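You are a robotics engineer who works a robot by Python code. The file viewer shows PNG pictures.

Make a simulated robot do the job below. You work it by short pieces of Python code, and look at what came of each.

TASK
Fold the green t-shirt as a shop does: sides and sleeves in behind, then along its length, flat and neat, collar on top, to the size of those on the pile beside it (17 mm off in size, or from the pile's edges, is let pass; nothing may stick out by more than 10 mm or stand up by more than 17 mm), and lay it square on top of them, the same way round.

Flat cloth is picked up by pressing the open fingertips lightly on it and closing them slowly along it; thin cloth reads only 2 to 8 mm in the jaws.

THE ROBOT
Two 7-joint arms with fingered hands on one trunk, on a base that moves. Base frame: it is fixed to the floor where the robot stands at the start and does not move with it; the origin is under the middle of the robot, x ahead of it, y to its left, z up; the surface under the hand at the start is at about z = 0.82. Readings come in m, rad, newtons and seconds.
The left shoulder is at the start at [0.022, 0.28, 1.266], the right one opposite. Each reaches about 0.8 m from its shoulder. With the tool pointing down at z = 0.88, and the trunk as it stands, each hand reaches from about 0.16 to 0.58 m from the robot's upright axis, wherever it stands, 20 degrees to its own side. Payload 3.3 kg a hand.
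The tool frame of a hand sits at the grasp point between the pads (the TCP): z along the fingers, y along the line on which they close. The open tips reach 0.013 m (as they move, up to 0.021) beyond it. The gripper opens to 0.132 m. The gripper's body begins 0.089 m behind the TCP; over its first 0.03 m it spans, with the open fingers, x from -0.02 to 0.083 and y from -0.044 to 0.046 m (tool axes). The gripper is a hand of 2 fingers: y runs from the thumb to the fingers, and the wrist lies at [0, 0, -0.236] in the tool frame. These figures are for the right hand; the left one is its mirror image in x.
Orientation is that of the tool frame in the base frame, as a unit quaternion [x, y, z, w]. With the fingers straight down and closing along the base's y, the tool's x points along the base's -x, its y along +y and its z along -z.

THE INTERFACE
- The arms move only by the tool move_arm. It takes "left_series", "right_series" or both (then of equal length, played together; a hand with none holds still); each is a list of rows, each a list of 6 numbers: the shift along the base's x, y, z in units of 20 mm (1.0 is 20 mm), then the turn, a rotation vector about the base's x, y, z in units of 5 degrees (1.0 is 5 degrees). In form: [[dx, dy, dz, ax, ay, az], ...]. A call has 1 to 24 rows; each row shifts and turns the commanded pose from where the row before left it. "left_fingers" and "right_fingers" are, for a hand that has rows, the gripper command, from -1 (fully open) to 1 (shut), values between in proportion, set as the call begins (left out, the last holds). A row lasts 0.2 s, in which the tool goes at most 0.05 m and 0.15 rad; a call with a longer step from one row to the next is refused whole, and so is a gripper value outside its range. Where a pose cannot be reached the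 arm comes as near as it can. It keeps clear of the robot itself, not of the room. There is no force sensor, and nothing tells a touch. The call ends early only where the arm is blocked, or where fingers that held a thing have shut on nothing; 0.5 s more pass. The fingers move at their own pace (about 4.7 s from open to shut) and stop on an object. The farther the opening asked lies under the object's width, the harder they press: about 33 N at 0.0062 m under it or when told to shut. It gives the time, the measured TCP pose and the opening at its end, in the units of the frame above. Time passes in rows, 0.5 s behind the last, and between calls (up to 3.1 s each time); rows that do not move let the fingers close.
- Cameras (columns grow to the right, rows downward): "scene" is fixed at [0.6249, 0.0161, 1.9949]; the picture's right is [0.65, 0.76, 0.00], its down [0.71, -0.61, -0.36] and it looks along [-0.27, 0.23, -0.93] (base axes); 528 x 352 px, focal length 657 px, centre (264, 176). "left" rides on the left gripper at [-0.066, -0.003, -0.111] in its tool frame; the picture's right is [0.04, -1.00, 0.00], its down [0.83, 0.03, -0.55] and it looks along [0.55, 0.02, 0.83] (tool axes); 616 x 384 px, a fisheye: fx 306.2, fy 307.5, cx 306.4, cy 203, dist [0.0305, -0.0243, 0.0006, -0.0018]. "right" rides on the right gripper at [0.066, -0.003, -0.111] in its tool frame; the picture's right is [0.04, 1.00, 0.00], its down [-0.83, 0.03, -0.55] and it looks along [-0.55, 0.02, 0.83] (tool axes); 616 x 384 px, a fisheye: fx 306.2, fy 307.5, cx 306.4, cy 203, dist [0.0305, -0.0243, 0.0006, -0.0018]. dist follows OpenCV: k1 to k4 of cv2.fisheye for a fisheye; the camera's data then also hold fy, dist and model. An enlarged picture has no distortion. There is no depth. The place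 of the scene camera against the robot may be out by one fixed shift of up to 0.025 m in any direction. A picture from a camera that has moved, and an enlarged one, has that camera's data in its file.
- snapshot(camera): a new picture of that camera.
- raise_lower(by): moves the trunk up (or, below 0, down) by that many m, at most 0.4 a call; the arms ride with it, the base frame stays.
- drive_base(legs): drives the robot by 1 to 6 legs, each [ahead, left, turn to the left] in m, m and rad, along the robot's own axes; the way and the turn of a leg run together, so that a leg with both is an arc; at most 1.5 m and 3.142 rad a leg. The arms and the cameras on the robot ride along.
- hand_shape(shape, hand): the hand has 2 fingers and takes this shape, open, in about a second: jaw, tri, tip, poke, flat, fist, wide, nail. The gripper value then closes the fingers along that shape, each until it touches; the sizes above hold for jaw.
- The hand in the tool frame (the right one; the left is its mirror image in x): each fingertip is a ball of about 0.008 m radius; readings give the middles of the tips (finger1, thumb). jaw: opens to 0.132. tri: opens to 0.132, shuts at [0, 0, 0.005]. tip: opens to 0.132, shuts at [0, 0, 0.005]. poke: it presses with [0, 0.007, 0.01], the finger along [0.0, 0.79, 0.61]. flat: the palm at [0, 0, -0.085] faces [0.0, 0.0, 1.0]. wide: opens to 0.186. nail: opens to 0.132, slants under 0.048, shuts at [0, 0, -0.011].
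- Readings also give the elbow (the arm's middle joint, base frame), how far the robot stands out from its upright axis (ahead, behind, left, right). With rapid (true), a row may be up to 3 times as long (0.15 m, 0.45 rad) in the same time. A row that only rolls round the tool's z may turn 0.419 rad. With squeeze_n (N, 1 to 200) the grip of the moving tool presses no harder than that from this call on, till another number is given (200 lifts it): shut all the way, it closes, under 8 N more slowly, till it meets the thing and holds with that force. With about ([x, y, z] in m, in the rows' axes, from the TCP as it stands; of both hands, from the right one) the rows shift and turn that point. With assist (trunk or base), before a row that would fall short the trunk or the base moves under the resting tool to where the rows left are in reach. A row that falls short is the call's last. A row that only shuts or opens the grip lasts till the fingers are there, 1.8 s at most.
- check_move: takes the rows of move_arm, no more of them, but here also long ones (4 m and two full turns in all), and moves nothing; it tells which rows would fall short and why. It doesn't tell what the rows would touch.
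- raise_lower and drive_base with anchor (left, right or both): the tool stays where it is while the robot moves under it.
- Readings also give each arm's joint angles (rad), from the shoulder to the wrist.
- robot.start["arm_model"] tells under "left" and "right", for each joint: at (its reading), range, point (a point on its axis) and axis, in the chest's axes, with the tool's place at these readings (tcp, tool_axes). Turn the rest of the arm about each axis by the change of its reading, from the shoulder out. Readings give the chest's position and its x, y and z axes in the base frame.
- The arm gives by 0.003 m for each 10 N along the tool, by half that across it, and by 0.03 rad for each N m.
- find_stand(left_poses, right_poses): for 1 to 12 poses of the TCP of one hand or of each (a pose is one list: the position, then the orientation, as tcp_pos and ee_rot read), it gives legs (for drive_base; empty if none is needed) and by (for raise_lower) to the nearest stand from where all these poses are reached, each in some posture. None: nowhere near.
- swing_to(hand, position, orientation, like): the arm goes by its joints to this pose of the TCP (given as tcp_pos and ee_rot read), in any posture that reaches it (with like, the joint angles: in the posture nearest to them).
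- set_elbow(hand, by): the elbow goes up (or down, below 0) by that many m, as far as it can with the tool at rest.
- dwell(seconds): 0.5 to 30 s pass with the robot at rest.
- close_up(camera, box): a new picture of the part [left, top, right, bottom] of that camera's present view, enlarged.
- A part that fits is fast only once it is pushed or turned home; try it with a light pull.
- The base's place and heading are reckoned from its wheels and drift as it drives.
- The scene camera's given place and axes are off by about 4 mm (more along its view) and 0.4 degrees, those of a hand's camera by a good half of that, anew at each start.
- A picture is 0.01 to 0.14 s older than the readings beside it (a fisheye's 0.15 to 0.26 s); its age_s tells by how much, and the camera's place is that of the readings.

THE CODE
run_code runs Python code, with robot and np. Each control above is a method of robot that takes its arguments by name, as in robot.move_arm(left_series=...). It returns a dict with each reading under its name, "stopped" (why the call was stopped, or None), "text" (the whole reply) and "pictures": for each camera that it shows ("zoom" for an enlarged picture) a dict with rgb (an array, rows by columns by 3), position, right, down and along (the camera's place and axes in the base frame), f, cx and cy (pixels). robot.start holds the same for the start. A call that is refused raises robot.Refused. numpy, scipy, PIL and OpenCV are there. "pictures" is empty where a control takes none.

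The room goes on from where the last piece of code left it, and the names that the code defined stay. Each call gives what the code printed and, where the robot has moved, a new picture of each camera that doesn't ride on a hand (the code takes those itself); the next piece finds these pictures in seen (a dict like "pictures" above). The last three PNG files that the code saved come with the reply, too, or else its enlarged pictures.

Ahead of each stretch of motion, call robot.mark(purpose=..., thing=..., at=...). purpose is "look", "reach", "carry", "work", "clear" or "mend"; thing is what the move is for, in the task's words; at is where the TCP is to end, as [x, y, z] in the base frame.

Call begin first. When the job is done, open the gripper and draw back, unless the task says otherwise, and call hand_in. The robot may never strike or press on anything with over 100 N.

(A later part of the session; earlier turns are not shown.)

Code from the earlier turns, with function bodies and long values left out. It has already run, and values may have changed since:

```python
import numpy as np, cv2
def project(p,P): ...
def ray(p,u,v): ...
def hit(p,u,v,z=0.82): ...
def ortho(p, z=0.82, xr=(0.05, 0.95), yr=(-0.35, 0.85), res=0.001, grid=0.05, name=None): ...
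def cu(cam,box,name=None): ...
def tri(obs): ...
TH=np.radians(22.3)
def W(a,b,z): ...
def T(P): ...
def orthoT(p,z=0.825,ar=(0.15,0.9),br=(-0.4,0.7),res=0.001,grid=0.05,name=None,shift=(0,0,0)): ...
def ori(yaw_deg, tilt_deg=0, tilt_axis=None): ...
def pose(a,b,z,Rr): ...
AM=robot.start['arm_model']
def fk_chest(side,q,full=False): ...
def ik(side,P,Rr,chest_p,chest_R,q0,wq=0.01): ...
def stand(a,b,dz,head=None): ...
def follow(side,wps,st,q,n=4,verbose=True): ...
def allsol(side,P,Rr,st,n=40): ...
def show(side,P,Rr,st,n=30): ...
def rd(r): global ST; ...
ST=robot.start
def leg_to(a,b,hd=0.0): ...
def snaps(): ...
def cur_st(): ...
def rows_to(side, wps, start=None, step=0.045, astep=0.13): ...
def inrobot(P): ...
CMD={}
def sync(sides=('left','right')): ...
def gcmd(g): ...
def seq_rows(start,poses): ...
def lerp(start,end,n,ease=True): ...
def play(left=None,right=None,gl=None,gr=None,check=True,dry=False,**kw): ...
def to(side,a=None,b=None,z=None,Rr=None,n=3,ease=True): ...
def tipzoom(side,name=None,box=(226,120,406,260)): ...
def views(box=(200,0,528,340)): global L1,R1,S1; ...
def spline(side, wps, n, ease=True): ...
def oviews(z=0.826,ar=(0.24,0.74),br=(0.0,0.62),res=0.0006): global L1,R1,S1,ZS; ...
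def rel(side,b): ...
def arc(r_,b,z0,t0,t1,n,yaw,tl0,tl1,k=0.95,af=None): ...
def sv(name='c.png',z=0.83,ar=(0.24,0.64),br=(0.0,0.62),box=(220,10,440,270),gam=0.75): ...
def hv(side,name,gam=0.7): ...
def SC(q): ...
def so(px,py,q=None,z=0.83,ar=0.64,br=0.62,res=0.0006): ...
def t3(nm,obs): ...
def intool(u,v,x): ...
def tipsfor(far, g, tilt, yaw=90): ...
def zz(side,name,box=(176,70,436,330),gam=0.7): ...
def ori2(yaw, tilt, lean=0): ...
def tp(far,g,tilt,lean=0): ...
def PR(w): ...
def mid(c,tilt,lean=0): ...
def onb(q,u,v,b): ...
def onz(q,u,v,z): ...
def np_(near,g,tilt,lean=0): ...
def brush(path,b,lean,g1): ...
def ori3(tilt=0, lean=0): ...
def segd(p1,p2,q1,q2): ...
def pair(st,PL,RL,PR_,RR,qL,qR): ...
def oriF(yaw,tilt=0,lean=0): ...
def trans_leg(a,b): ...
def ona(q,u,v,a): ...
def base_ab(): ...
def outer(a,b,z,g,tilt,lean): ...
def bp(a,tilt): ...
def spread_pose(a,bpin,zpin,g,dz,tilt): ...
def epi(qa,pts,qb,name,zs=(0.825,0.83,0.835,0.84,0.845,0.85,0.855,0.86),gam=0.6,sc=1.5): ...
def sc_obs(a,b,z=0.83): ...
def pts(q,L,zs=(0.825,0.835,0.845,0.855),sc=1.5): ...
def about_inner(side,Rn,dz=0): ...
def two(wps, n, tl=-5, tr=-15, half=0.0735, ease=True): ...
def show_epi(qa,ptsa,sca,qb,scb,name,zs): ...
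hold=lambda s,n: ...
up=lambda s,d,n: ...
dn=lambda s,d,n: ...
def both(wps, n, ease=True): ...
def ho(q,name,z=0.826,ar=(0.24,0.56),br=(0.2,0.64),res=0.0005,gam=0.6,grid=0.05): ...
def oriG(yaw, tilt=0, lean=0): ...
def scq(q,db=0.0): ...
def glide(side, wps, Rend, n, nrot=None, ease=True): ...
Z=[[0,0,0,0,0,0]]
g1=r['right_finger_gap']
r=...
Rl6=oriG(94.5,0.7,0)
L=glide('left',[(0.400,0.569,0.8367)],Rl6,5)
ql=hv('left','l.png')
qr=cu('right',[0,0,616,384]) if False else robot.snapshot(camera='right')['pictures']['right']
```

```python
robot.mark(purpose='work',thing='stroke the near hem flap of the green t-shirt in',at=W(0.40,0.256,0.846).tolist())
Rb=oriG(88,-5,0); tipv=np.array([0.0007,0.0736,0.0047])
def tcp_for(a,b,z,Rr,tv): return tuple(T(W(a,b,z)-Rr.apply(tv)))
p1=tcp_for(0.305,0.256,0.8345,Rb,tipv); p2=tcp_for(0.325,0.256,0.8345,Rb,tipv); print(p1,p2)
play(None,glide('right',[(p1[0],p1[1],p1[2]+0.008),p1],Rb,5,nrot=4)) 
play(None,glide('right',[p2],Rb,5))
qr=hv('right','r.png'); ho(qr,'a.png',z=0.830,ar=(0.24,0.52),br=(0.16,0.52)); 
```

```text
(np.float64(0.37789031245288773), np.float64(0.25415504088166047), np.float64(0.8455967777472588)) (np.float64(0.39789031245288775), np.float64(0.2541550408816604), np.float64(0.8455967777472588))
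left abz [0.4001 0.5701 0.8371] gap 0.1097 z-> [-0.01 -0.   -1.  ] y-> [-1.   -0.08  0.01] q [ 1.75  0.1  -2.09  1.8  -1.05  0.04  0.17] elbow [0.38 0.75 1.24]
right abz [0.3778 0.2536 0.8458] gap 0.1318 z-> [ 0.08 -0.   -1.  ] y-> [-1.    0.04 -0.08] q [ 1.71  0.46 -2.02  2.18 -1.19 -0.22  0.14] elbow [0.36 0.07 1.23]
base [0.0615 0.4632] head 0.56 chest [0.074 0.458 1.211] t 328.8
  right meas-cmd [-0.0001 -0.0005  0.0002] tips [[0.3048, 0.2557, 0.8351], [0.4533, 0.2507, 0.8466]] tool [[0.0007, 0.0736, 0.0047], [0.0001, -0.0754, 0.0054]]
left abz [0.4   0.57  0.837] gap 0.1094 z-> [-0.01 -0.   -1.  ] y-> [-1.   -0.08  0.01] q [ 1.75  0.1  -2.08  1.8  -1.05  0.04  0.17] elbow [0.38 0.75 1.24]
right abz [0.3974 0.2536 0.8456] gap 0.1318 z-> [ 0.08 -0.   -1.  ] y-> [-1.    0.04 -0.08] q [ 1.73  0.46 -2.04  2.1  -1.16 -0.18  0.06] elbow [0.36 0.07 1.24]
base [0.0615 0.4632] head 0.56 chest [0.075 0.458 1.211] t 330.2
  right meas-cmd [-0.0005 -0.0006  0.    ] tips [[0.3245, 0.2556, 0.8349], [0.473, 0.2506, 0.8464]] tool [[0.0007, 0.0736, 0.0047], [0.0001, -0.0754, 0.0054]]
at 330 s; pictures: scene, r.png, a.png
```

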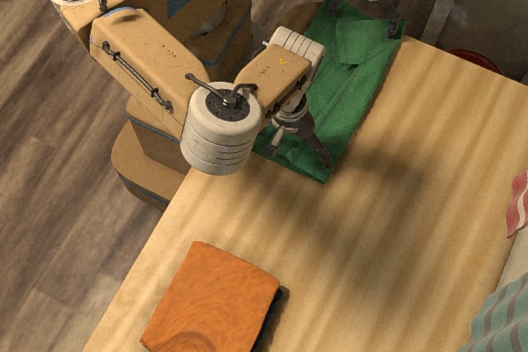

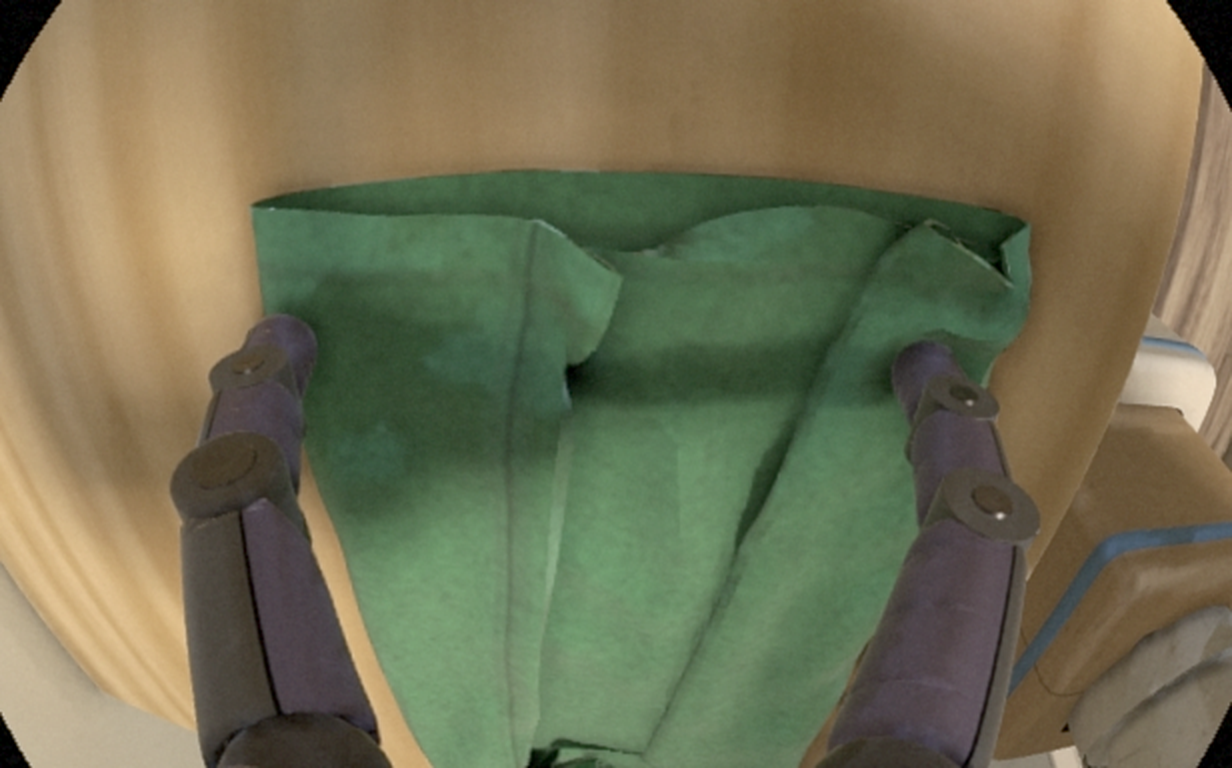

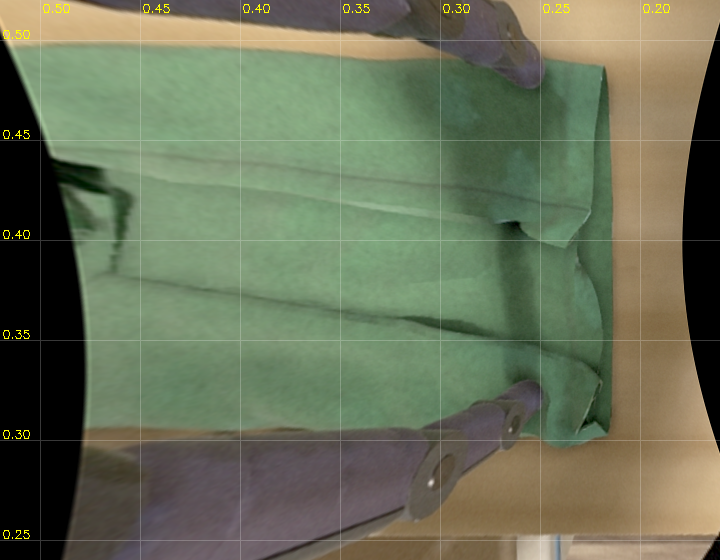

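```python
p3=tcp_for(0.336,0.256,0.8345,Rb,tipv)
play(None,glide('right',[p3],Rb,3))
robot.mark(purpose='clear',thing='green t-shirt',at=W(p3[0],p3[1],0.885).tolist())
play(glide('left',[(0.400,0.569,0.85),(0.398,0.563,0.885)],Rl6,4),glide('right',[(p3[0]+0.002,p3[1],0.858),(p3[0]+0.002,p3[1],0.885)],Rb,4),squeeze_n=200)
qr=hv('right','r.png'); ho(qr,'a.png',z=0.830,ar=(0.24,0.52),br=(0.16,0.52)); ql=robot.snapshot(camera='left')['pictures']['left']; ho(ql,'b.png',z=0.826,ar=(0.26,0.54),br=(0.30,0.70)); q=sv('c.png',ar=(0.22,0.62),br=(0.1,0.70))
```

```text
left abz [0.4001 0.5701 0.8371] gap 0.1094 z-> [-0.01 -0.   -1.  ] y-> [-1.   -0.08  0.01] q [ 1.75  0.1  -2.08  1.8  -1.05  0.04  0.17] elbow [0.38 0.75 1.24]
right abz [0.4083 0.2537 0.8463] gap 0.1318 z-> [ 0.08 -0.   -1.  ] y-> [-1.    0.04 -0.08] q [ 1.73  0.46 -2.04  2.05 -1.16 -0.15  0.02] elbow [0.36 0.07 1.24]
base [0.0615 0.4632] head 0.56 chest [0.075 0.458 1.211] t 331.1
  right meas-cmd [-0.0006 -0.0004  0.0007] tips [[0.3354, 0.2558, 0.8356], [0.4839, 0.2508, 0.8471]] tool [[0.0007, 0.0736, 0.0047], [0.0001, -0.0754, 0.0054]]
left abz [0.3983 0.5647 0.8851] gap 0.1102 z-> [-0.01 -0.   -1.  ] y-> [-1.   -0.08  0.01] q [ 1.87  0.11 -2.02  1.87 -1.09  0.15  0.23] elbow [0.37 0.75 1.28]
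right abz [0.4103 0.2542 0.8854] gap 0.1318 z-> [ 0.08 -0.   -1.  ] y-> [-1.    0.04 -0.08] q [ 1.83  0.48 -1.98  2.1  -1.21 -0.06  0.06] elbow [0.36 0.07 1.26]
base [0.0615 0.4632] head 0.56 chest [0.074 0.458 1.211] t 332.2
  left meas-cmd [0.0003 0.0017 0.0001] tips [[0.3356, 0.5595, 0.8807], [0.4616, 0.5697, 0.8783]] tool [[0.0002, 0.0628, 0.005], [0.0, -0.0636, 0.0062]]
  right meas-cmd [-0.0006  0.0001  0.0004] tips [[0.3373, 0.2563, 0.8747], [0.4858, 0.2513, 0.8862]] tool [[0.0007, 0.0736, 0.0047], [0.0001, -0.0754, 0.0054]]
at 332 s; pictures: scene, a.png, b.png, c.png
```

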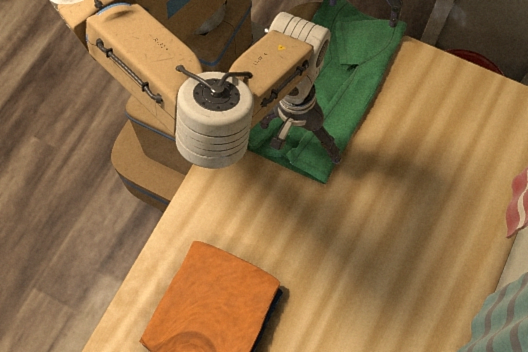

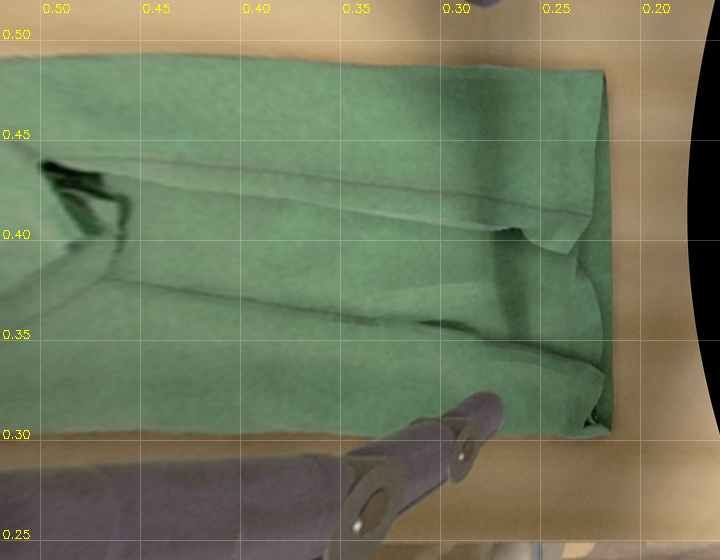

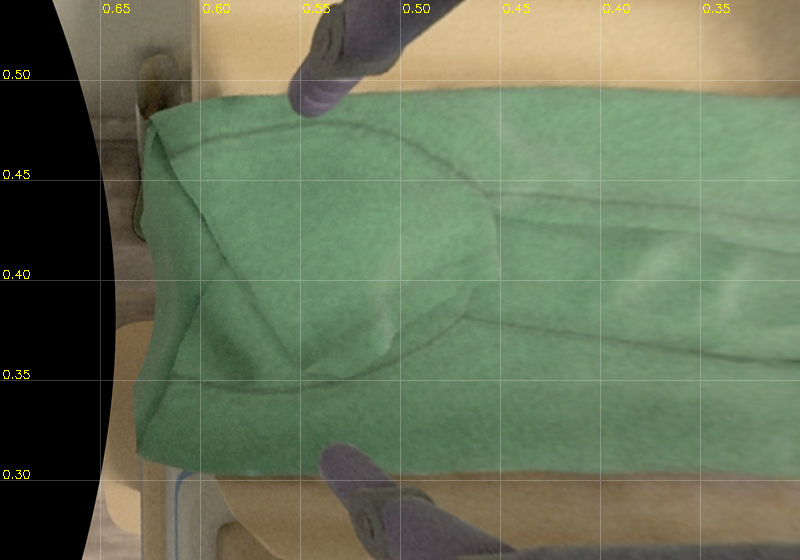

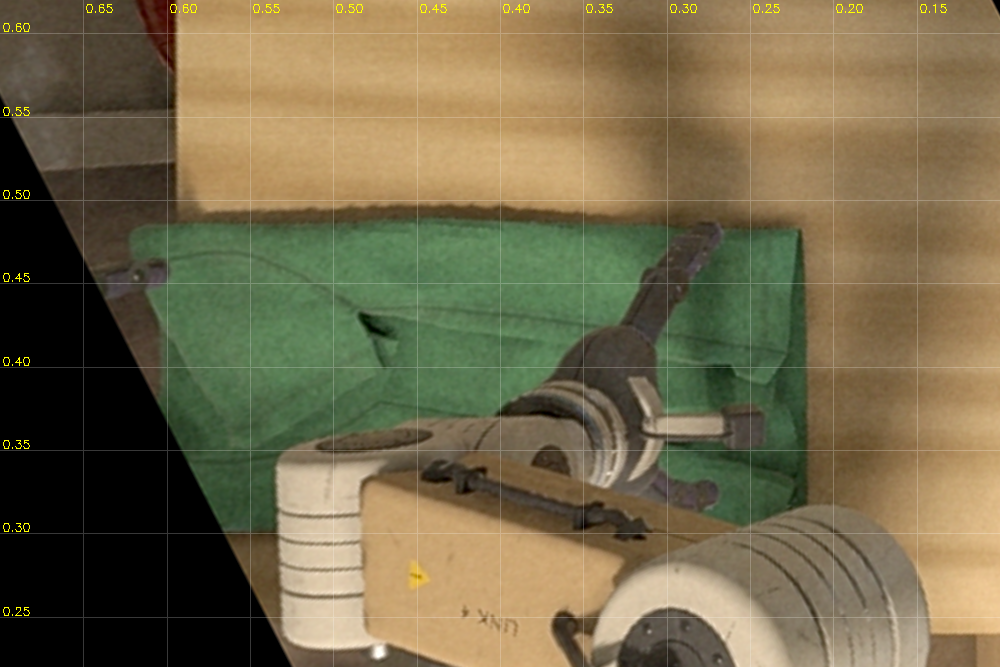

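```python
print(np.array(AM['left']['range']).round(2).tolist()); print(np.array(AM['right']['range']).round(2).tolist())
qL0=np.array(ST['left_joint angles']); qR0=np.array(ST['right_joint angles'])
def scan(hd,ba,dz,z,lean,tl,tr,dbs,aL=0.325,aR=0.468,yaw=180):
    out=[]; qL=qL0.copy(); qR=qR0.copy(); qL[6]=1.0; qR[6]=0.5
    for db in dbs:
        st=stand(ba,0,dz,TH+np.radians(hd))
        ok,d,ch,qL_,qR_=pair(st,W(aL,db,z),oriF(yaw,tl,lean),W(aR,db,z),oriF(yaw,tr,lean),qL,qR)
        out.append('%.2f:%s d%.2f c%.2f'%(db,'ok' if ok else 'NO',d,ch))
        if ok: qL,qR=qL_,qR_
    return out,qL.round(2),qR.round(2)
for lean in (0,-30,-45,-60):
    wb=0.236*np.sin(np.radians(-lean))
    o=scan(54,0.07,-0.054,0.83,lean,5,15,[w-wb for w in (0.26,0.22,0.18,0.30,0.34,0.38)])
    print(lean,o)
```

```text
[[-1.15, 2.97], [-0.4, 2.57], [-2.57, 2.57], [0.03, 2.51], [-1.47, 1.47], [-2.01, 2.01], [-3.0, 3.0]]
[[-1.15, 2.97], [-0.4, 2.57], [-2.57, 2.57], [0.03, 2.51], [-1.47, 1.47], [-2.01, 2.01], [-3.0, 3.0]]
0 (['0.26:NO d0.20 c0.35', '0.22:NO d0.21 c0.32', '0.18:NO d0.22 c0.29', '0.30:NO d0.18 c0.38', '0.34:NO d0.17 c0.39', '0.38:NO d0.18 c0.40'], array([ 1.87,  0.11, -2.02,  1.87, -1.09,  0.15,  1.  ]), array([ 1.83,  0.48, -1.98,  2.1 , -1.21, -0.06,  0.5 ]))
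-30 (['0.14:NO d0.17 c0.34', '0.10:NO d0.19 c0.32', '0.06:NO d0.21 c0.29', '0.18:NO d0.16 c0.36', '0.22:NO d0.16 c0.39', '0.26:NO d0.17 c0.41'], array([ 1.87,  0.11, -2.02,  1.87, -1.09,  0.15,  1.  ]), array([ 1.83,  0.48, -1.98,  2.1 , -1.21, -0.06,  0.5 ]))
-45 (['0.09:NO d0.16 c0.34', '0.05:NO d0.18 c0.32', '0.01:NO d0.20 c0.28', '0.13:NO d0.15 c0.36', '0.17:NO d0.15 c0.39', '0.21:NO d0.17 c0.41'], array([ 1.87,  0.11, -2.02,  1.87, -1.09,  0.15,  1.  ]), array([ 1.83,  0.48, -1.98,  2.1 , -1.21, -0.06,  0.5 ]))
-60 (['0.06:NO d0.17 c0.33', '0.02:NO d0.18 c0.31', '-0.02:NO d0.19 c0.28', '0.10:NO d0.17 c0.36', '0.14:NO d0.18 c0.38', '0.18:NO d0.19 c0.40'], array([ 1.87,  0.11, -2.02,  1.87, -1.09,  0.15,  1.  ]), array([ 1.83,  0.48, -1.98,  2.1 , -1.21, -0.06,  0.5 ]))
at 332 s; pictures: none, as the robot has not moved
```

```python
for lean in (0,-30,-45,-60):
    wb=0.236*np.sin(np.radians(-lean))
    o=scan(54,0.07,-0.054,0.83,lean,-15,-5,[w-wb for w in (0.26,0.22,0.18,0.30,0.34,0.38)])
    print(lean,o)
for yaw in (180,0):
  for hd in (0,):
    for lean in (0,-30,30):
        wb=0.236*np.sin(np.radians(-lean))
        o=scan(hd,0.03,-0.054,0.83,lean,-15,-5,[w-wb for w in (0.0,-0.1,0.1,0.2)],yaw=yaw)
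        print(yaw,hd,lean,o)
```

```text
0 (['0.26:ok d0.17 c0.32', '0.22:ok d0.17 c0.29', '0.18:ok d0.17 c0.25', '0.30:ok d0.17 c0.35', '0.34:ok d0.15 c0.38', '0.38:NO d0.15 c0.41'], array([ 1.48, -0.04, -1.83,  1.26, -1.05, -0.1 ,  0.36]), array([ 1.54, -0.31, -2.5 ,  0.52, -1.01,  0.67, -1.15]))
-30 (['0.14:ok d0.15 c0.31', '0.10:ok d0.16 c0.28', '0.06:ok d0.17 c0.25', '0.18:NO d0.14 c0.35', '0.22:NO d0.14 c0.38', '0.26:NO d0.15 c0.41'], array([ 1.17, -0.24, -1.65,  1.4 , -0.98, -0.13,  0.64]), array([ 1.71,  0.16, -2.35,  1.66, -1.25,  0.39, -0.85]))
-45 (['0.09:NO d0.14 c0.31', '0.05:ok d0.15 c0.28', '0.01:ok d0.16 c0.25', '0.13:NO d0.14 c0.35', '0.17:NO d0.15 c0.38', '0.21:NO d0.16 c0.41'], array([ 1.03, -0.22, -1.64,  1.32, -0.85,  0.02,  0.54]), array([ 1.63,  0.03, -2.49,  1.53, -1.32,  0.59, -0.96]))
-60 (['0.06:NO d0.16 c0.31', '0.02:NO d0.15 c0.28', '-0.02:NO d0.15 c0.25', '0.10:NO d0.16 c0.34', '0.14:NO d0.17 c0.37', '0.18:NO d0.18 c0.40'], array([ 1.87,  0.11, -2.02,  1.87, -1.09,  0.15,  1.  ]), array([ 1.83,  0.48, -1.98,  2.1 , -1.21, -0.06,  0.5 ]))
180 0 0 (['0.00:ok d0.13 c0.23', '-0.10:NO d0.15 c0.24', '0.10:NO d0.15 c0.23', '0.20:NO d0.17 c0.23'], array([ 1.62, -0.32, -1.99,  1.75, -1.25, -0.26,  2.07]), array([ 1.51, -0.38, -1.99,  0.71, -1.23,  0.17, -1.99]))
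180 0 -30 (['-0.12:NO d0.12 c0.23', '-0.22:ok d0.13 c0.23', '-0.02:NO d0.16 c0.23', '0.08:NO d0.14 c0.23'], array([ 0.87, -0.38, -1.37,  1.21, -0.93, -0.89,  1.03]), array([ 1.61, -0.23, -2.39,  1.07, -1.34,  0.2 , -1.88]))
180 0 30 (['0.12:NO d0.16 c0.22', '0.02:NO d0.17 c0.24', '0.22:NO d0.15 c0.22', '0.32:NO d0.15 c0.23'], array([ 1.87,  0.11, -2.02,  1.87, -1.09,  0.15,  1.  ]), array([ 1.83,  0.48, -1.98,  2.1 , -1.21, -0.06,  0.5 ]))
0 0 0 (['0.00:ok d0.13 c0.22', '-0.10:NO d0.15 c0.24', '0.10:NO d0.15 c0.23', '0.20:NO d0.17 c0.23'], array([ 1.63, -0.32, -2.01,  1.75, -1.24, -0.25, -1.07]), array([ 1.5 , -0.38, -1.97,  0.7 , -1.23,  0.16,  1.14]))
0 0 -30 (['-0.12:NO d0.12 c0.23', '-0.22:ok d0.13 c0.23', '-0.02:NO d0.16 c0.23', '0.08:NO d0.14 c0.23'], array([ 0.87, -0.38, -1.36,  1.21, -0.93, -0.9 , -2.12]), array([ 1.61, -0.23, -2.38,  1.07, -1.35,  0.19,  1.26]))
0 0 30 (['0.12:NO d0.16 c0.22', '0.02:NO d0.17 c0.24', '0.22:NO d0.15 c0.22', '0.32:NO d0.15 c0.23'], array([ 1.87,  0.11, -2.02,  1.87, -1.09,  0.15,  1.  ]), array([ 1.83,  0.48, -1.98,  2.1 , -1.21, -0.06,  0.5 ]))
at 332 s; pictures: none, as the robot has not moved
```

```python
def okrange(hd,ba,dz,z,lean,tl=-15,tr=-5,aL=0.325,aR=0.468):
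    wb=0.236*np.sin(np.radians(-lean)); res=[]
    for seq in ((0.25,0.22,0.19,0.16,0.13),(0.28,0.31,0.34,0.37)):
        qL=np.array([1.3,-0.1,-1.7,1.35,-1.0,-0.1,0.5]); qR=np.array([1.65,0.05,-2.4,1.5,-1.25,0.45,-0.9])
        for w in seq:
            st=stand(ba,0,dz,TH+np.radians(hd))
            ok,d,ch,qL_,qR_=pair(st,W(aL,w-wb,z),oriF(180,tl,lean),W(aR,w-wb,z),oriF(180,tr,lean),qL,qR)
            if ok: qL,qR=qL_,qR_; res.append((w,d,ch))
    res=[r_ for r_ in sorted(res) if r_[2]>=0.21]
    return '-' if not res else 'db %.2f..%.2f d%.2f'%(res[0][0]-wb,res[-1][0]-wb,min(r_[1] for r_ in res))
for hd in (46,54,62):
    for dz in (-0.054,-0.12):
        print(hd,dz,[(ln,okrange(hd,0.07,dz,0.825,ln)) for ln in (-45,-55)],[(ln,okrange(hd,0.07,dz,0.87,ln)) for ln in (40,55)])
for dz in (-0.054,0.05,0.15): print('high',dz,okrange(54,0.07,dz,1.10,0),okrange(54,0.07,dz,1.10,-20))
```

```text
46 -0.054 [(-45, 'db -0.04..0.02 d0.15'), (-55, '-')] [(40, 'db 0.37..0.46 d0.17'), (55, 'db 0.47..0.50 d0.17')]
46 -0.12 [(-45, 'db -0.04..0.02 d0.14'), (-55, 'db -0.06..-0.06 d0.15')] [(40, 'db 0.37..0.49 d0.16'), (55, 'db 0.47..0.53 d0.16')]
54 -0.054 [(-45, 'db -0.01..0.05 d0.15'), (-55, 'db -0.03..-0.03 d0.16')] [(40, 'db 0.40..0.52 d0.17'), (55, 'db 0.44..0.53 d0.17')]
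54 -0.12 [(-45, 'db -0.01..0.05 d0.15'), (-55, 'db -0.03..-0.00 d0.15')] [(40, 'db 0.40..0.52 d0.17'), (55, 'db 0.47..0.56 d0.17')]
62 -0.054 [(-45, 'db 0.02..0.11 d0.15'), (-55, 'db -0.00..0.03 d0.15')] [(40, 'db 0.31..0.52 d0.17'), (55, 'db 0.35..0.56 d0.17')]
62 -0.12 [(-45, 'db -0.01..0.11 d0.14'), (-55, 'db -0.03..0.03 d0.15')] [(40, 'db 0.43..0.52 d0.17'), (55, 'db 0.35..0.56 d0.17')]
high -0.054 db 0.19..0.31 d0.13 db 0.08..0.17 d0.13
high 0.05 db 0.16..0.34 d0.14 db 0.08..0.23 d0.13
high 0.15 db 0.16..0.34 d0.15 db 0.05..0.23 d0.14
at 332 s; pictures: none, as the robot has not moved
```

```python
robot.mark(purpose='work',thing='stroke the far flap of the green t-shirt in',at=W(0.392,0.425,0.847).tolist())
Rs=oriG(92,6,0); tv=np.array([0,-0.0636,0.0062])
p1=tcp_for(0.475,0.425,0.8355,Rs,tv); p2=tcp_for(0.455,0.425,0.8355,Rs,tv); print(p1,p2)
play(glide('left',[(p1[0],0.45,0.875),(p1[0],p1[1],p1[2]+0.008),p1],Rs,8,nrot=6),glide('right',[(0.41,0.235,0.895)],oriG(100,-5,0),8),gr=0.028)
play(glide('left',[p2],Rs,5),None)
play(glide('left',[(p2[0]-0.001,p2[1],p2[2]+0.012),(p2[0]-0.003,p2[1]-0.004,0.895)],Rs,4),None)
ql=hv('left','l.png'); ho(ql,'b.png',z=0.829,ar=(0.26,0.54),br=(0.20,0.60)); q=sv('c.png',ar=(0.22,0.62),br=(0.1,0.70))
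```

```text
(np.float64(0.4124346202973387), np.float64(0.42281516879723974), np.float64(0.8483140460151061)) (np.float64(0.39243462029733867), np.float64(0.42281516879723974), np.float64(0.8483140460151061))
left hand would fall short: row 6, 7 (row 6: the arm would meet the robot's body; short by 0.011 m and 0.017 rad; the last pose is in reach with the trunk moved by -0.4 m; with assist the robot looks for a place from which the rows are in reach)
left fingertips at the last pose, as now bent (base frame): [[0.163, 0.522, 0.85], [0.278, 0.575, 0.836]]
right fingertips at the last pose, as now bent (base frame): [[0.228, 0.333, 0.884], [0.353, 0.413, 0.897]]
left hand would fall short: row 4, 5 (row 4: the arm would meet the robot's body; short by 0.004 m and 0.0 rad; the last pose is in reach with the trunk moved by -0.3 m; with assist the robot looks for a place from which the rows are in reach)
left fingertips at the last pose, as now bent (base frame): [[0.145, 0.515, 0.849], [0.26, 0.567, 0.836]]
left hand would fall short: row 3, 4 (row 3: the arm would meet the robot's body; short by 0.023 m and 0.017 rad; the last pose is in reach with the trunk moved by -0.35 m; with assist the robot looks for a place from which the rows are in reach)
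left fingertips at the last pose, as now bent (base frame): [[0.143, 0.51, 0.896], [0.258, 0.562, 0.883]]
at 332 s; pictures: scene, l.png, b.png, c.png
```

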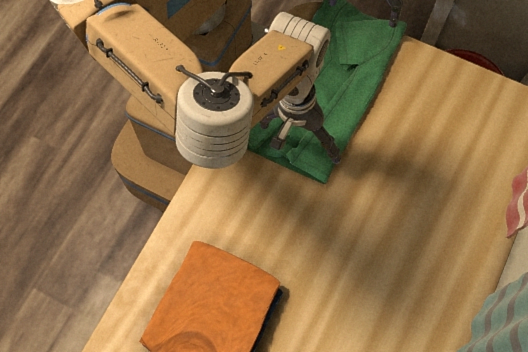

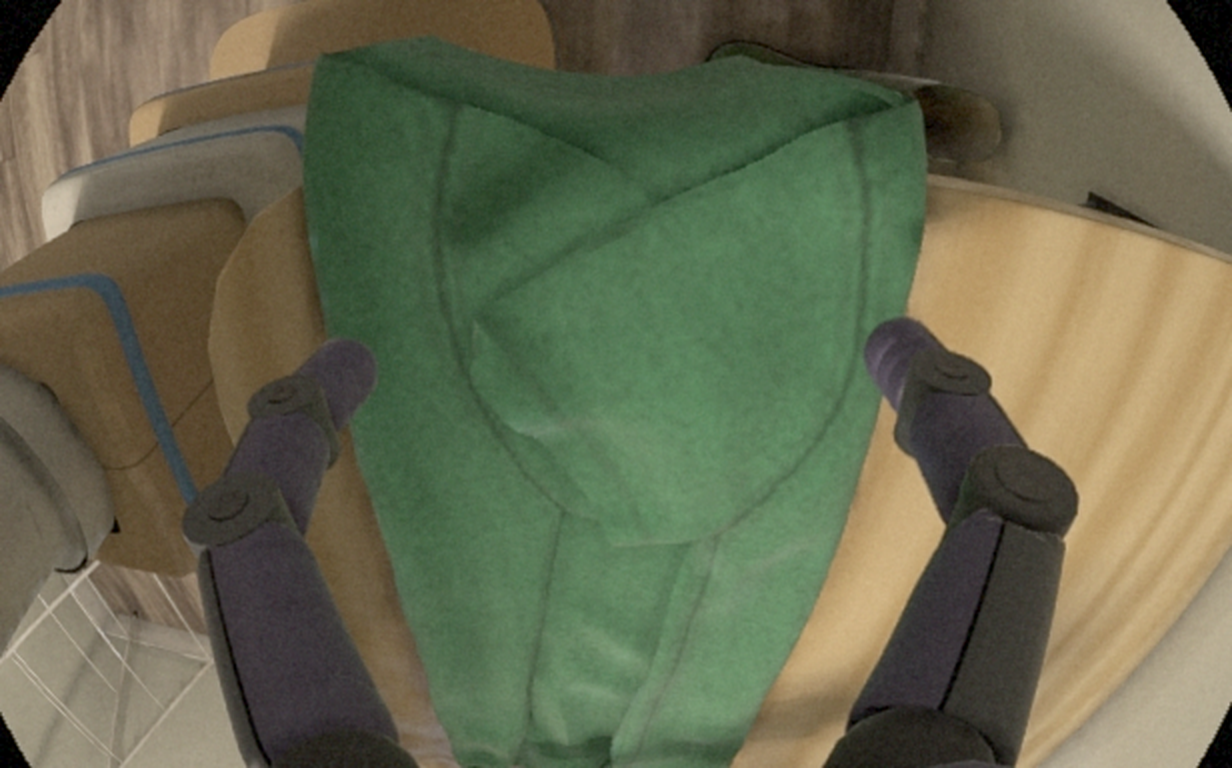

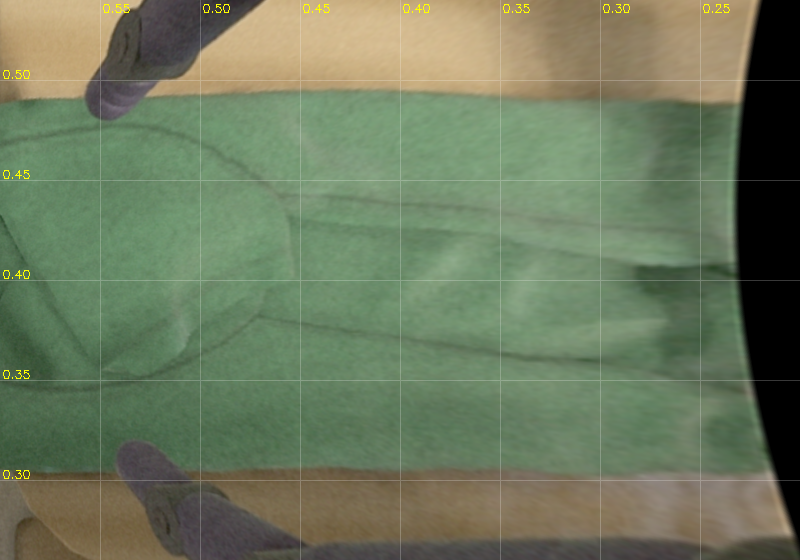

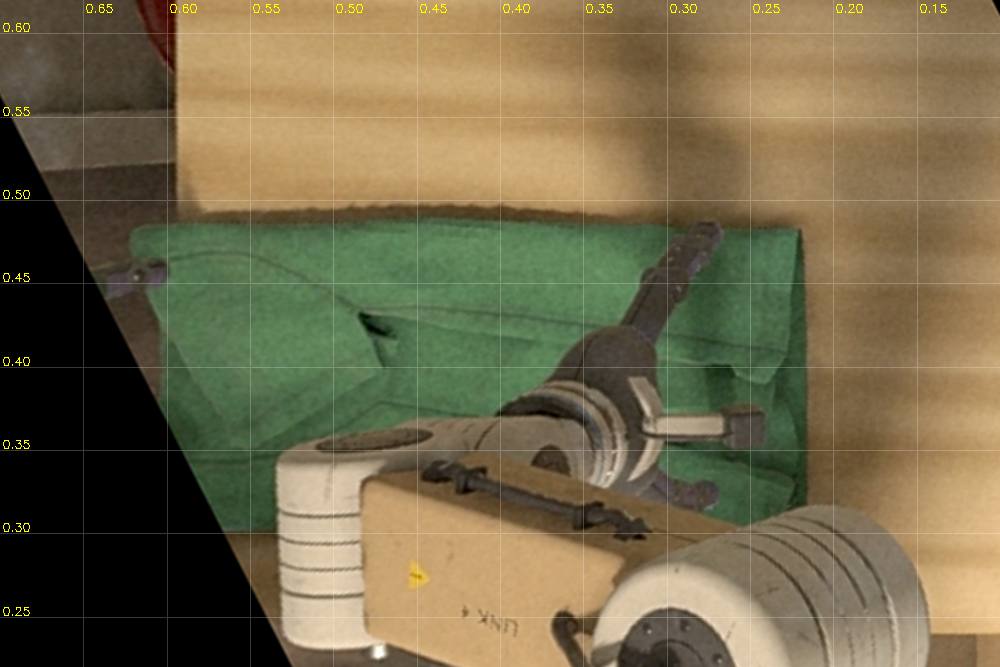

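```python
Rs=oriG(92,6,-12)
p1=tcp_for(0.475,0.425,0.8355,Rs,tv); p2=tcp_for(0.455,0.425,0.8355,Rs,tv); print(p1,p2)
r=play(glide('left',[(p1[0],0.45,0.875),(p1[0],p1[1],p1[2]+0.008),p1],Rs,8,nrot=6),glide('right',[(0.41,0.225,0.90)],oriG(100,-5,0),8),gr=0.028)
if r: r=play(glide('left',[p2],Rs,5),None)
if r: r=play(glide('left',[(p2[0]-0.001,p2[1],p2[2]+0.012),(p2[0]-0.003,p2[1]+0.006,0.895)],Rs,4),None)
ql=hv('left','l.png'); ho(ql,'b.png',z=0.829,ar=(0.26,0.54),br=(0.20,0.60)); q=sv('c.png',ar=(0.22,0.62),br=(0.1,0.70))
```

```text
(np.float64(0.41234164140815355), np.float64(0.4254777358179093), np.float64(0.8480340283653686)) (np.float64(0.39234164140815353), np.float64(0.4254777358179093), np.float64(0.8480340283653686))
left abz [0.4121 0.4262 0.8475] gap 0.1102 z-> [-0.1  -0.21 -0.97] y-> [-0.99 -0.01  0.1 ] q [ 1.67 -0.15 -2.    1.37 -0.94  0.26  0.04] elbow [0.37 0.67 1.22]
right abz [0.4099 0.2246 0.8999] gap 0.0283 z-> [ 0.09  0.02 -1.  ] y-> [-0.98 -0.17 -0.09] q [ 1.88  0.61 -1.99  2.16 -1.21 -0.03 -0.23] elbow [0.34 0.03 1.27]
base [0.0615 0.4632] head 0.56 chest [0.075 0.458 1.211] t 334.4
  left meas-cmd [-0.0003  0.0007 -0.0005] tips [[0.3491, 0.4241, 0.8492], [0.4747, 0.4258, 0.8349]] tool [[0.0002, 0.0628, 0.005], [0.0, -0.0636, 0.0062]]
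  right meas-cmd [-0.0001 -0.0004 -0.0001] tips [[0.3995, 0.2219, 0.897], [0.4322, 0.228, 0.899]] tool [[0.0008, 0.0109, 0.0019], [0.0005, -0.0224, 0.0029]]
left abz [0.3928 0.4261 0.8473] gap 0.1102 z-> [-0.1  -0.21 -0.97] y-> [-0.99 -0.01  0.1 ] q [ 1.67 -0.13 -1.97  1.47 -0.94  0.2   0.1 ] elbow [0.37 0.68 1.22]
right abz [0.4098 0.2244 0.8998] gap 0.0278 z-> [ 0.09  0.02 -1.  ] y-> [-0.98 -0.17 -0.09] q [ 1.88  0.61 -1.99  2.16 -1.21 -0.03 -0.23] elbow [0.34 0.03 1.27]
base [0.0615 0.4632] head 0.56 chest [0.075 0.457 1.211] t 335.7
  left meas-cmd [ 0.0004  0.0007 -0.0007] tips [[0.3298, 0.424, 0.8488], [0.4554, 0.4257, 0.8348]] tool [[0.0002, 0.0628, 0.005], [0.0, -0.0636, 0.0062]]
left abz [0.3897 0.4321 0.8947] gap 0.1102 z-> [-0.1  -0.21 -0.97] y-> [-0.99 -0.01  0.1 ] q [ 1.78 -0.09 -1.91  1.57 -0.99  0.26  0.16] elbow [0.37 0.69 1.26]
right abz [0.4098 0.2244 0.8997] gap 0.0278 z-> [ 0.09  0.02 -1.  ] y-> [-0.98 -0.17 -0.09] q [ 1.88  0.61 -1.99  2.16 -1.21 -0.04 -0.23] elbow [0.34 0.03 1.27]
base [0.0615 0.4632] head 0.56 chest [0.074 0.458 1.212] t 337.0
  left meas-cmd [ 0.0004  0.0007 -0.0003] tips [[0.3268, 0.43, 0.8964], [0.4524, 0.4317, 0.882]] tool [[0.0002, 0.0628, 0.005], [0.0, -0.0636, 0.0062]]
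at 337 s; pictures: scene, l.png, b.png, c.png
```

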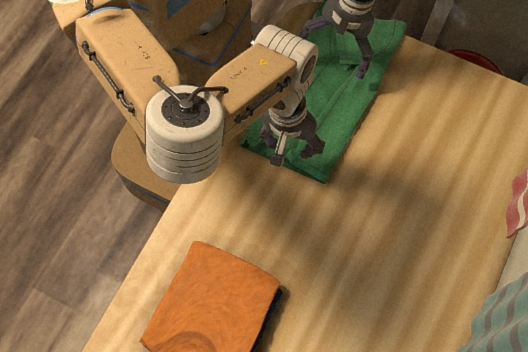

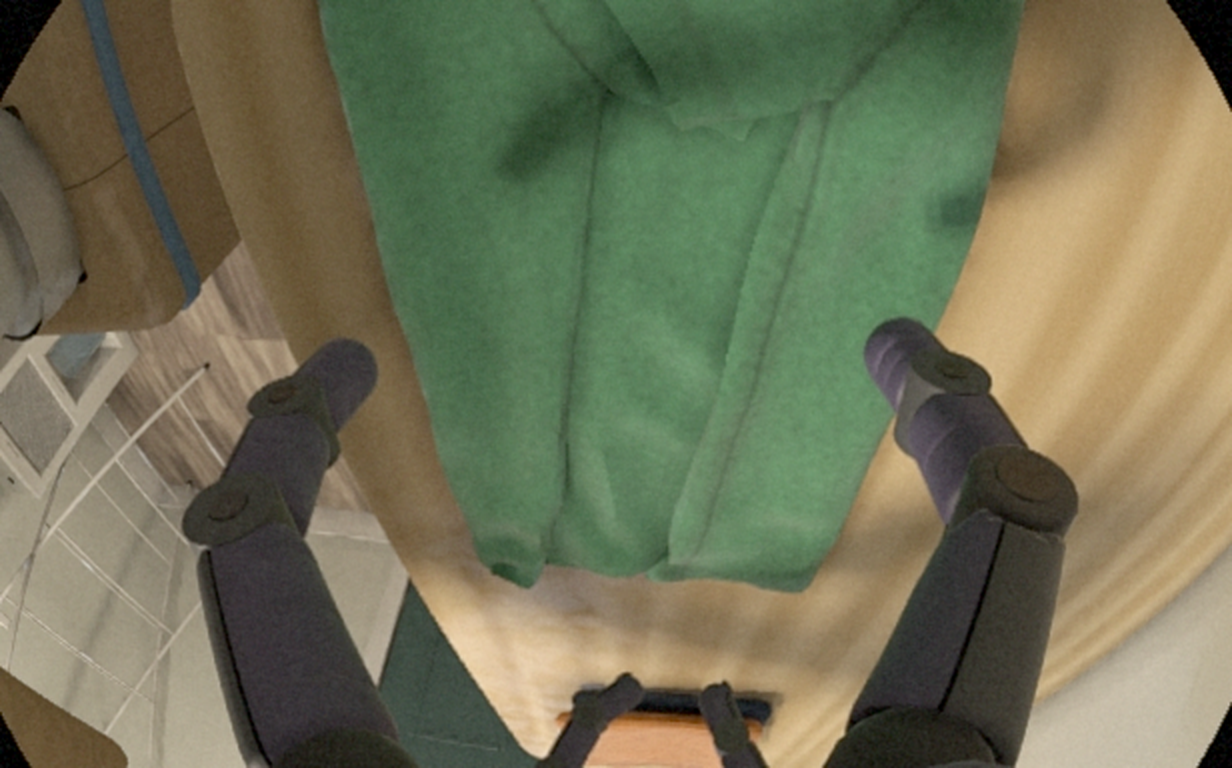

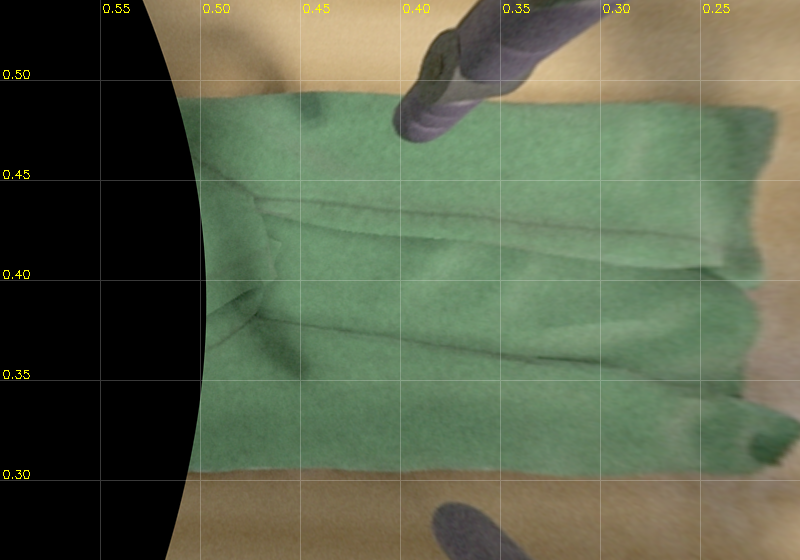

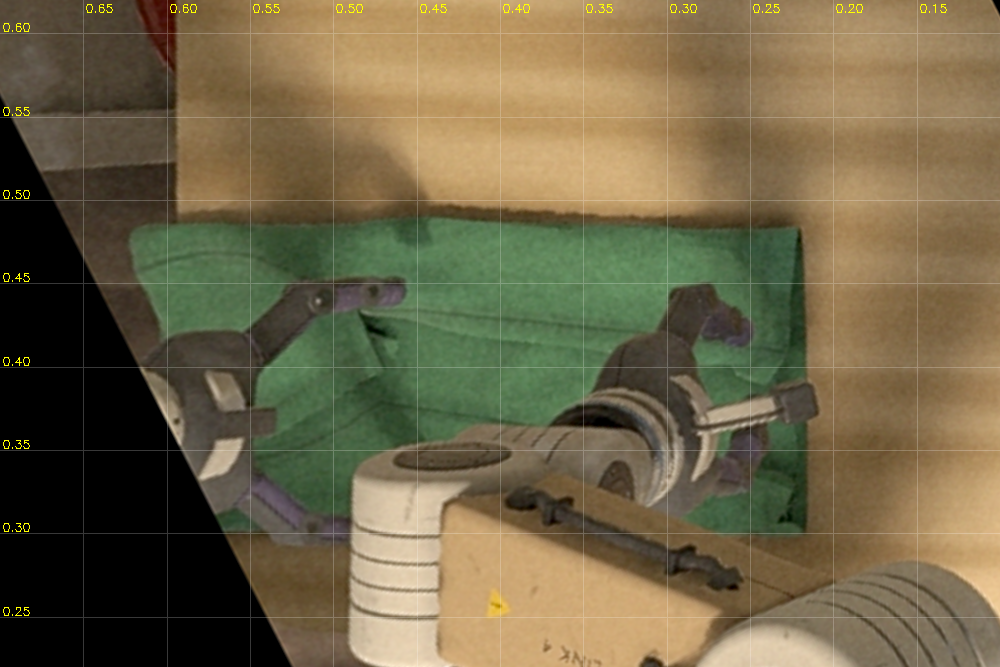

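```python
print([(ln,okrange(58,0.07,-0.054,0.835,ln)) for ln in (10,0,-30,-45,-50)])
robot.mark(purpose='reach',thing='hem corners of the green t-shirt',at=W(0.46,0.228,0.86).tolist())
x,y,h=ST['robot x, y, heading']; th=TH+np.radians(58)-h
D=W(0.068,-0.005,0)[:2]-np.array([x,y]); c,s=np.cos(h+th),np.sin(h+th)
legs=[[0,0,float(th)],[float(c*D[0]+s*D[1]),float(-s*D[0]+c*D[1]),0.0]]; print(legs)
r=robot.drive_base(legs=legs); rd(r); sync()
ql=hv('left','l.png'); qr=hv('right','r.png'); q=sv('c.png',ar=(0.22,0.62),br=(0.1,0.70))
```

```text
[(10, 'db 0.23..0.41 d0.16'), (0, 'db 0.19..0.34 d0.17'), (-30, 'db 0.04..0.19 d0.14'), (-45, 'db -0.01..0.08 d0.15'), (-50, 'db -0.02..0.04 d0.15')]
[[0, 0, 1.0024993893514467], [-0.39361174096389834, -0.25365735995989236, 0.0]]
left abz [0.2662 0.252  0.8945] gap 0.1102 z-> [ 0.12 -0.2  -0.97] y-> [-0.53 -0.84  0.1 ] q [ 1.78 -0.09 -1.91  1.58 -0.99  0.26  0.16] elbow [0.04 0.38 1.26]
right abz [0.4517 0.1553 0.8999] gap 0.0278 z-> [ 0.03  0.08 -1.  ] y-> [-0.39 -0.92 -0.09] q [ 1.88  0.61 -1.99  2.16 -1.21 -0.03 -0.23] elbow [ 0.57 -0.01  1.27]
base [ 0.0636 -0.004 ] head 57.0 chest [0.073 0.002 1.212] t 342.7
at 343 s; pictures: scene, l.png, r.png, c.png
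```

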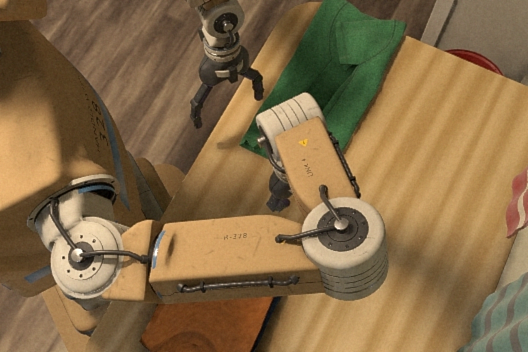

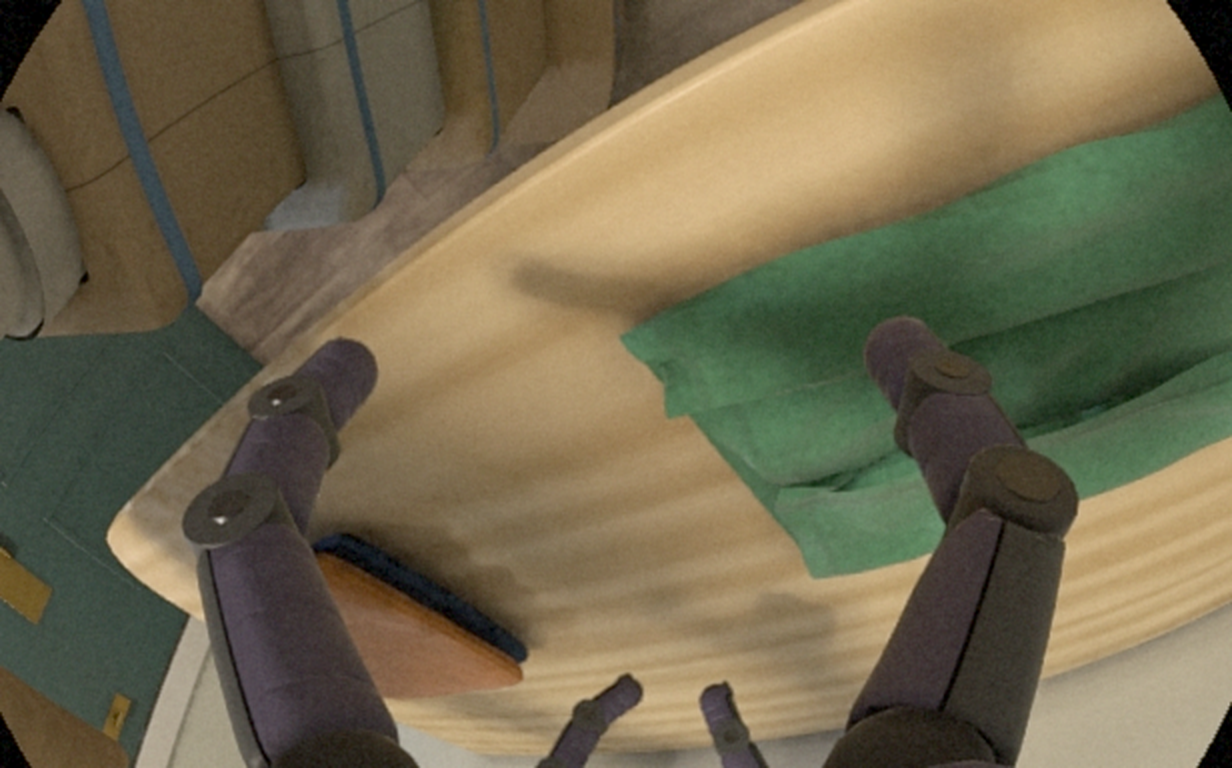

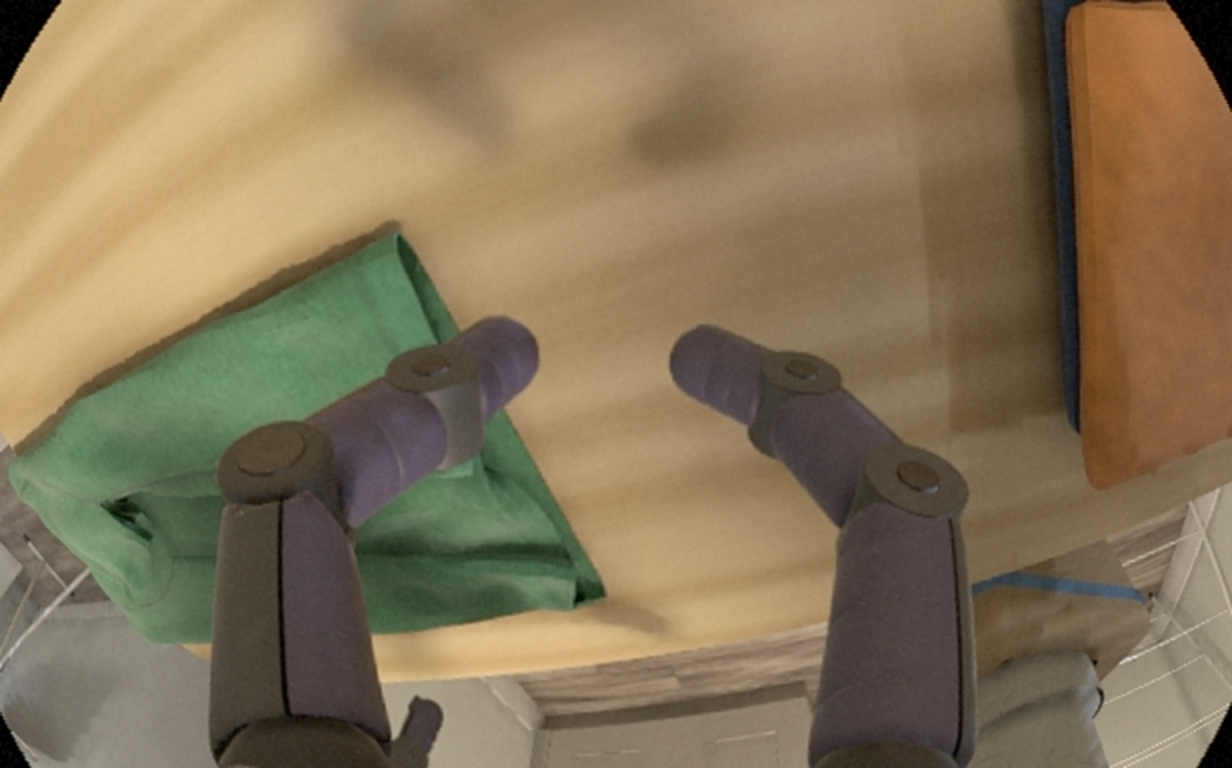

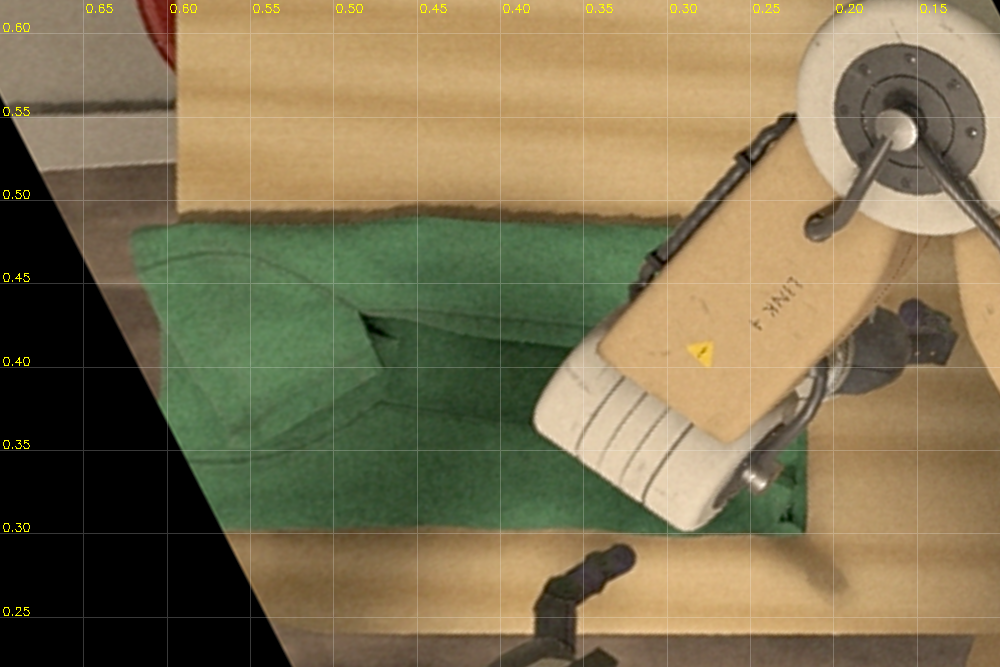

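```python
ho(qr,'a.png',z=0.822,ar=(0.22,0.56),br=(0.0,0.45)); ho(ql,'b.png',z=0.822,ar=(0.22,0.56),br=(0.0,0.45))
t3('near hem corner',[(ql,622/2,339/2),(qr,605/2,597/2)])
t3('far hem corner',[(ql,815/2,577/2),(qr,399/2,234/2)])
t3('pile far corner',[(ql,522/2,676/2),(qr,1070/2,10/2)])
t3('pile near corner',[(ql,318/2,556/2),(qr,1092/2,485/2)])
t3('near flap seam corner',[(ql,668/2,416/2),(qr,573/2,562/2)])
```

```text
near hem corner [0.3023 0.223  0.8265] [0. 0.]
far hem corner [0.487  0.224  0.8291] [0.0006 0.0006]
pile far corner [0.4968 0.0118 0.8533] [0.0006 0.0006]
pile near corner [0.3256 0.0071 0.852 ] [0.0011 0.0011]
near flap seam corner [0.3364 0.2225 0.8344] [0.001 0.001]
at 343 s; pictures: a.png, b.png
```

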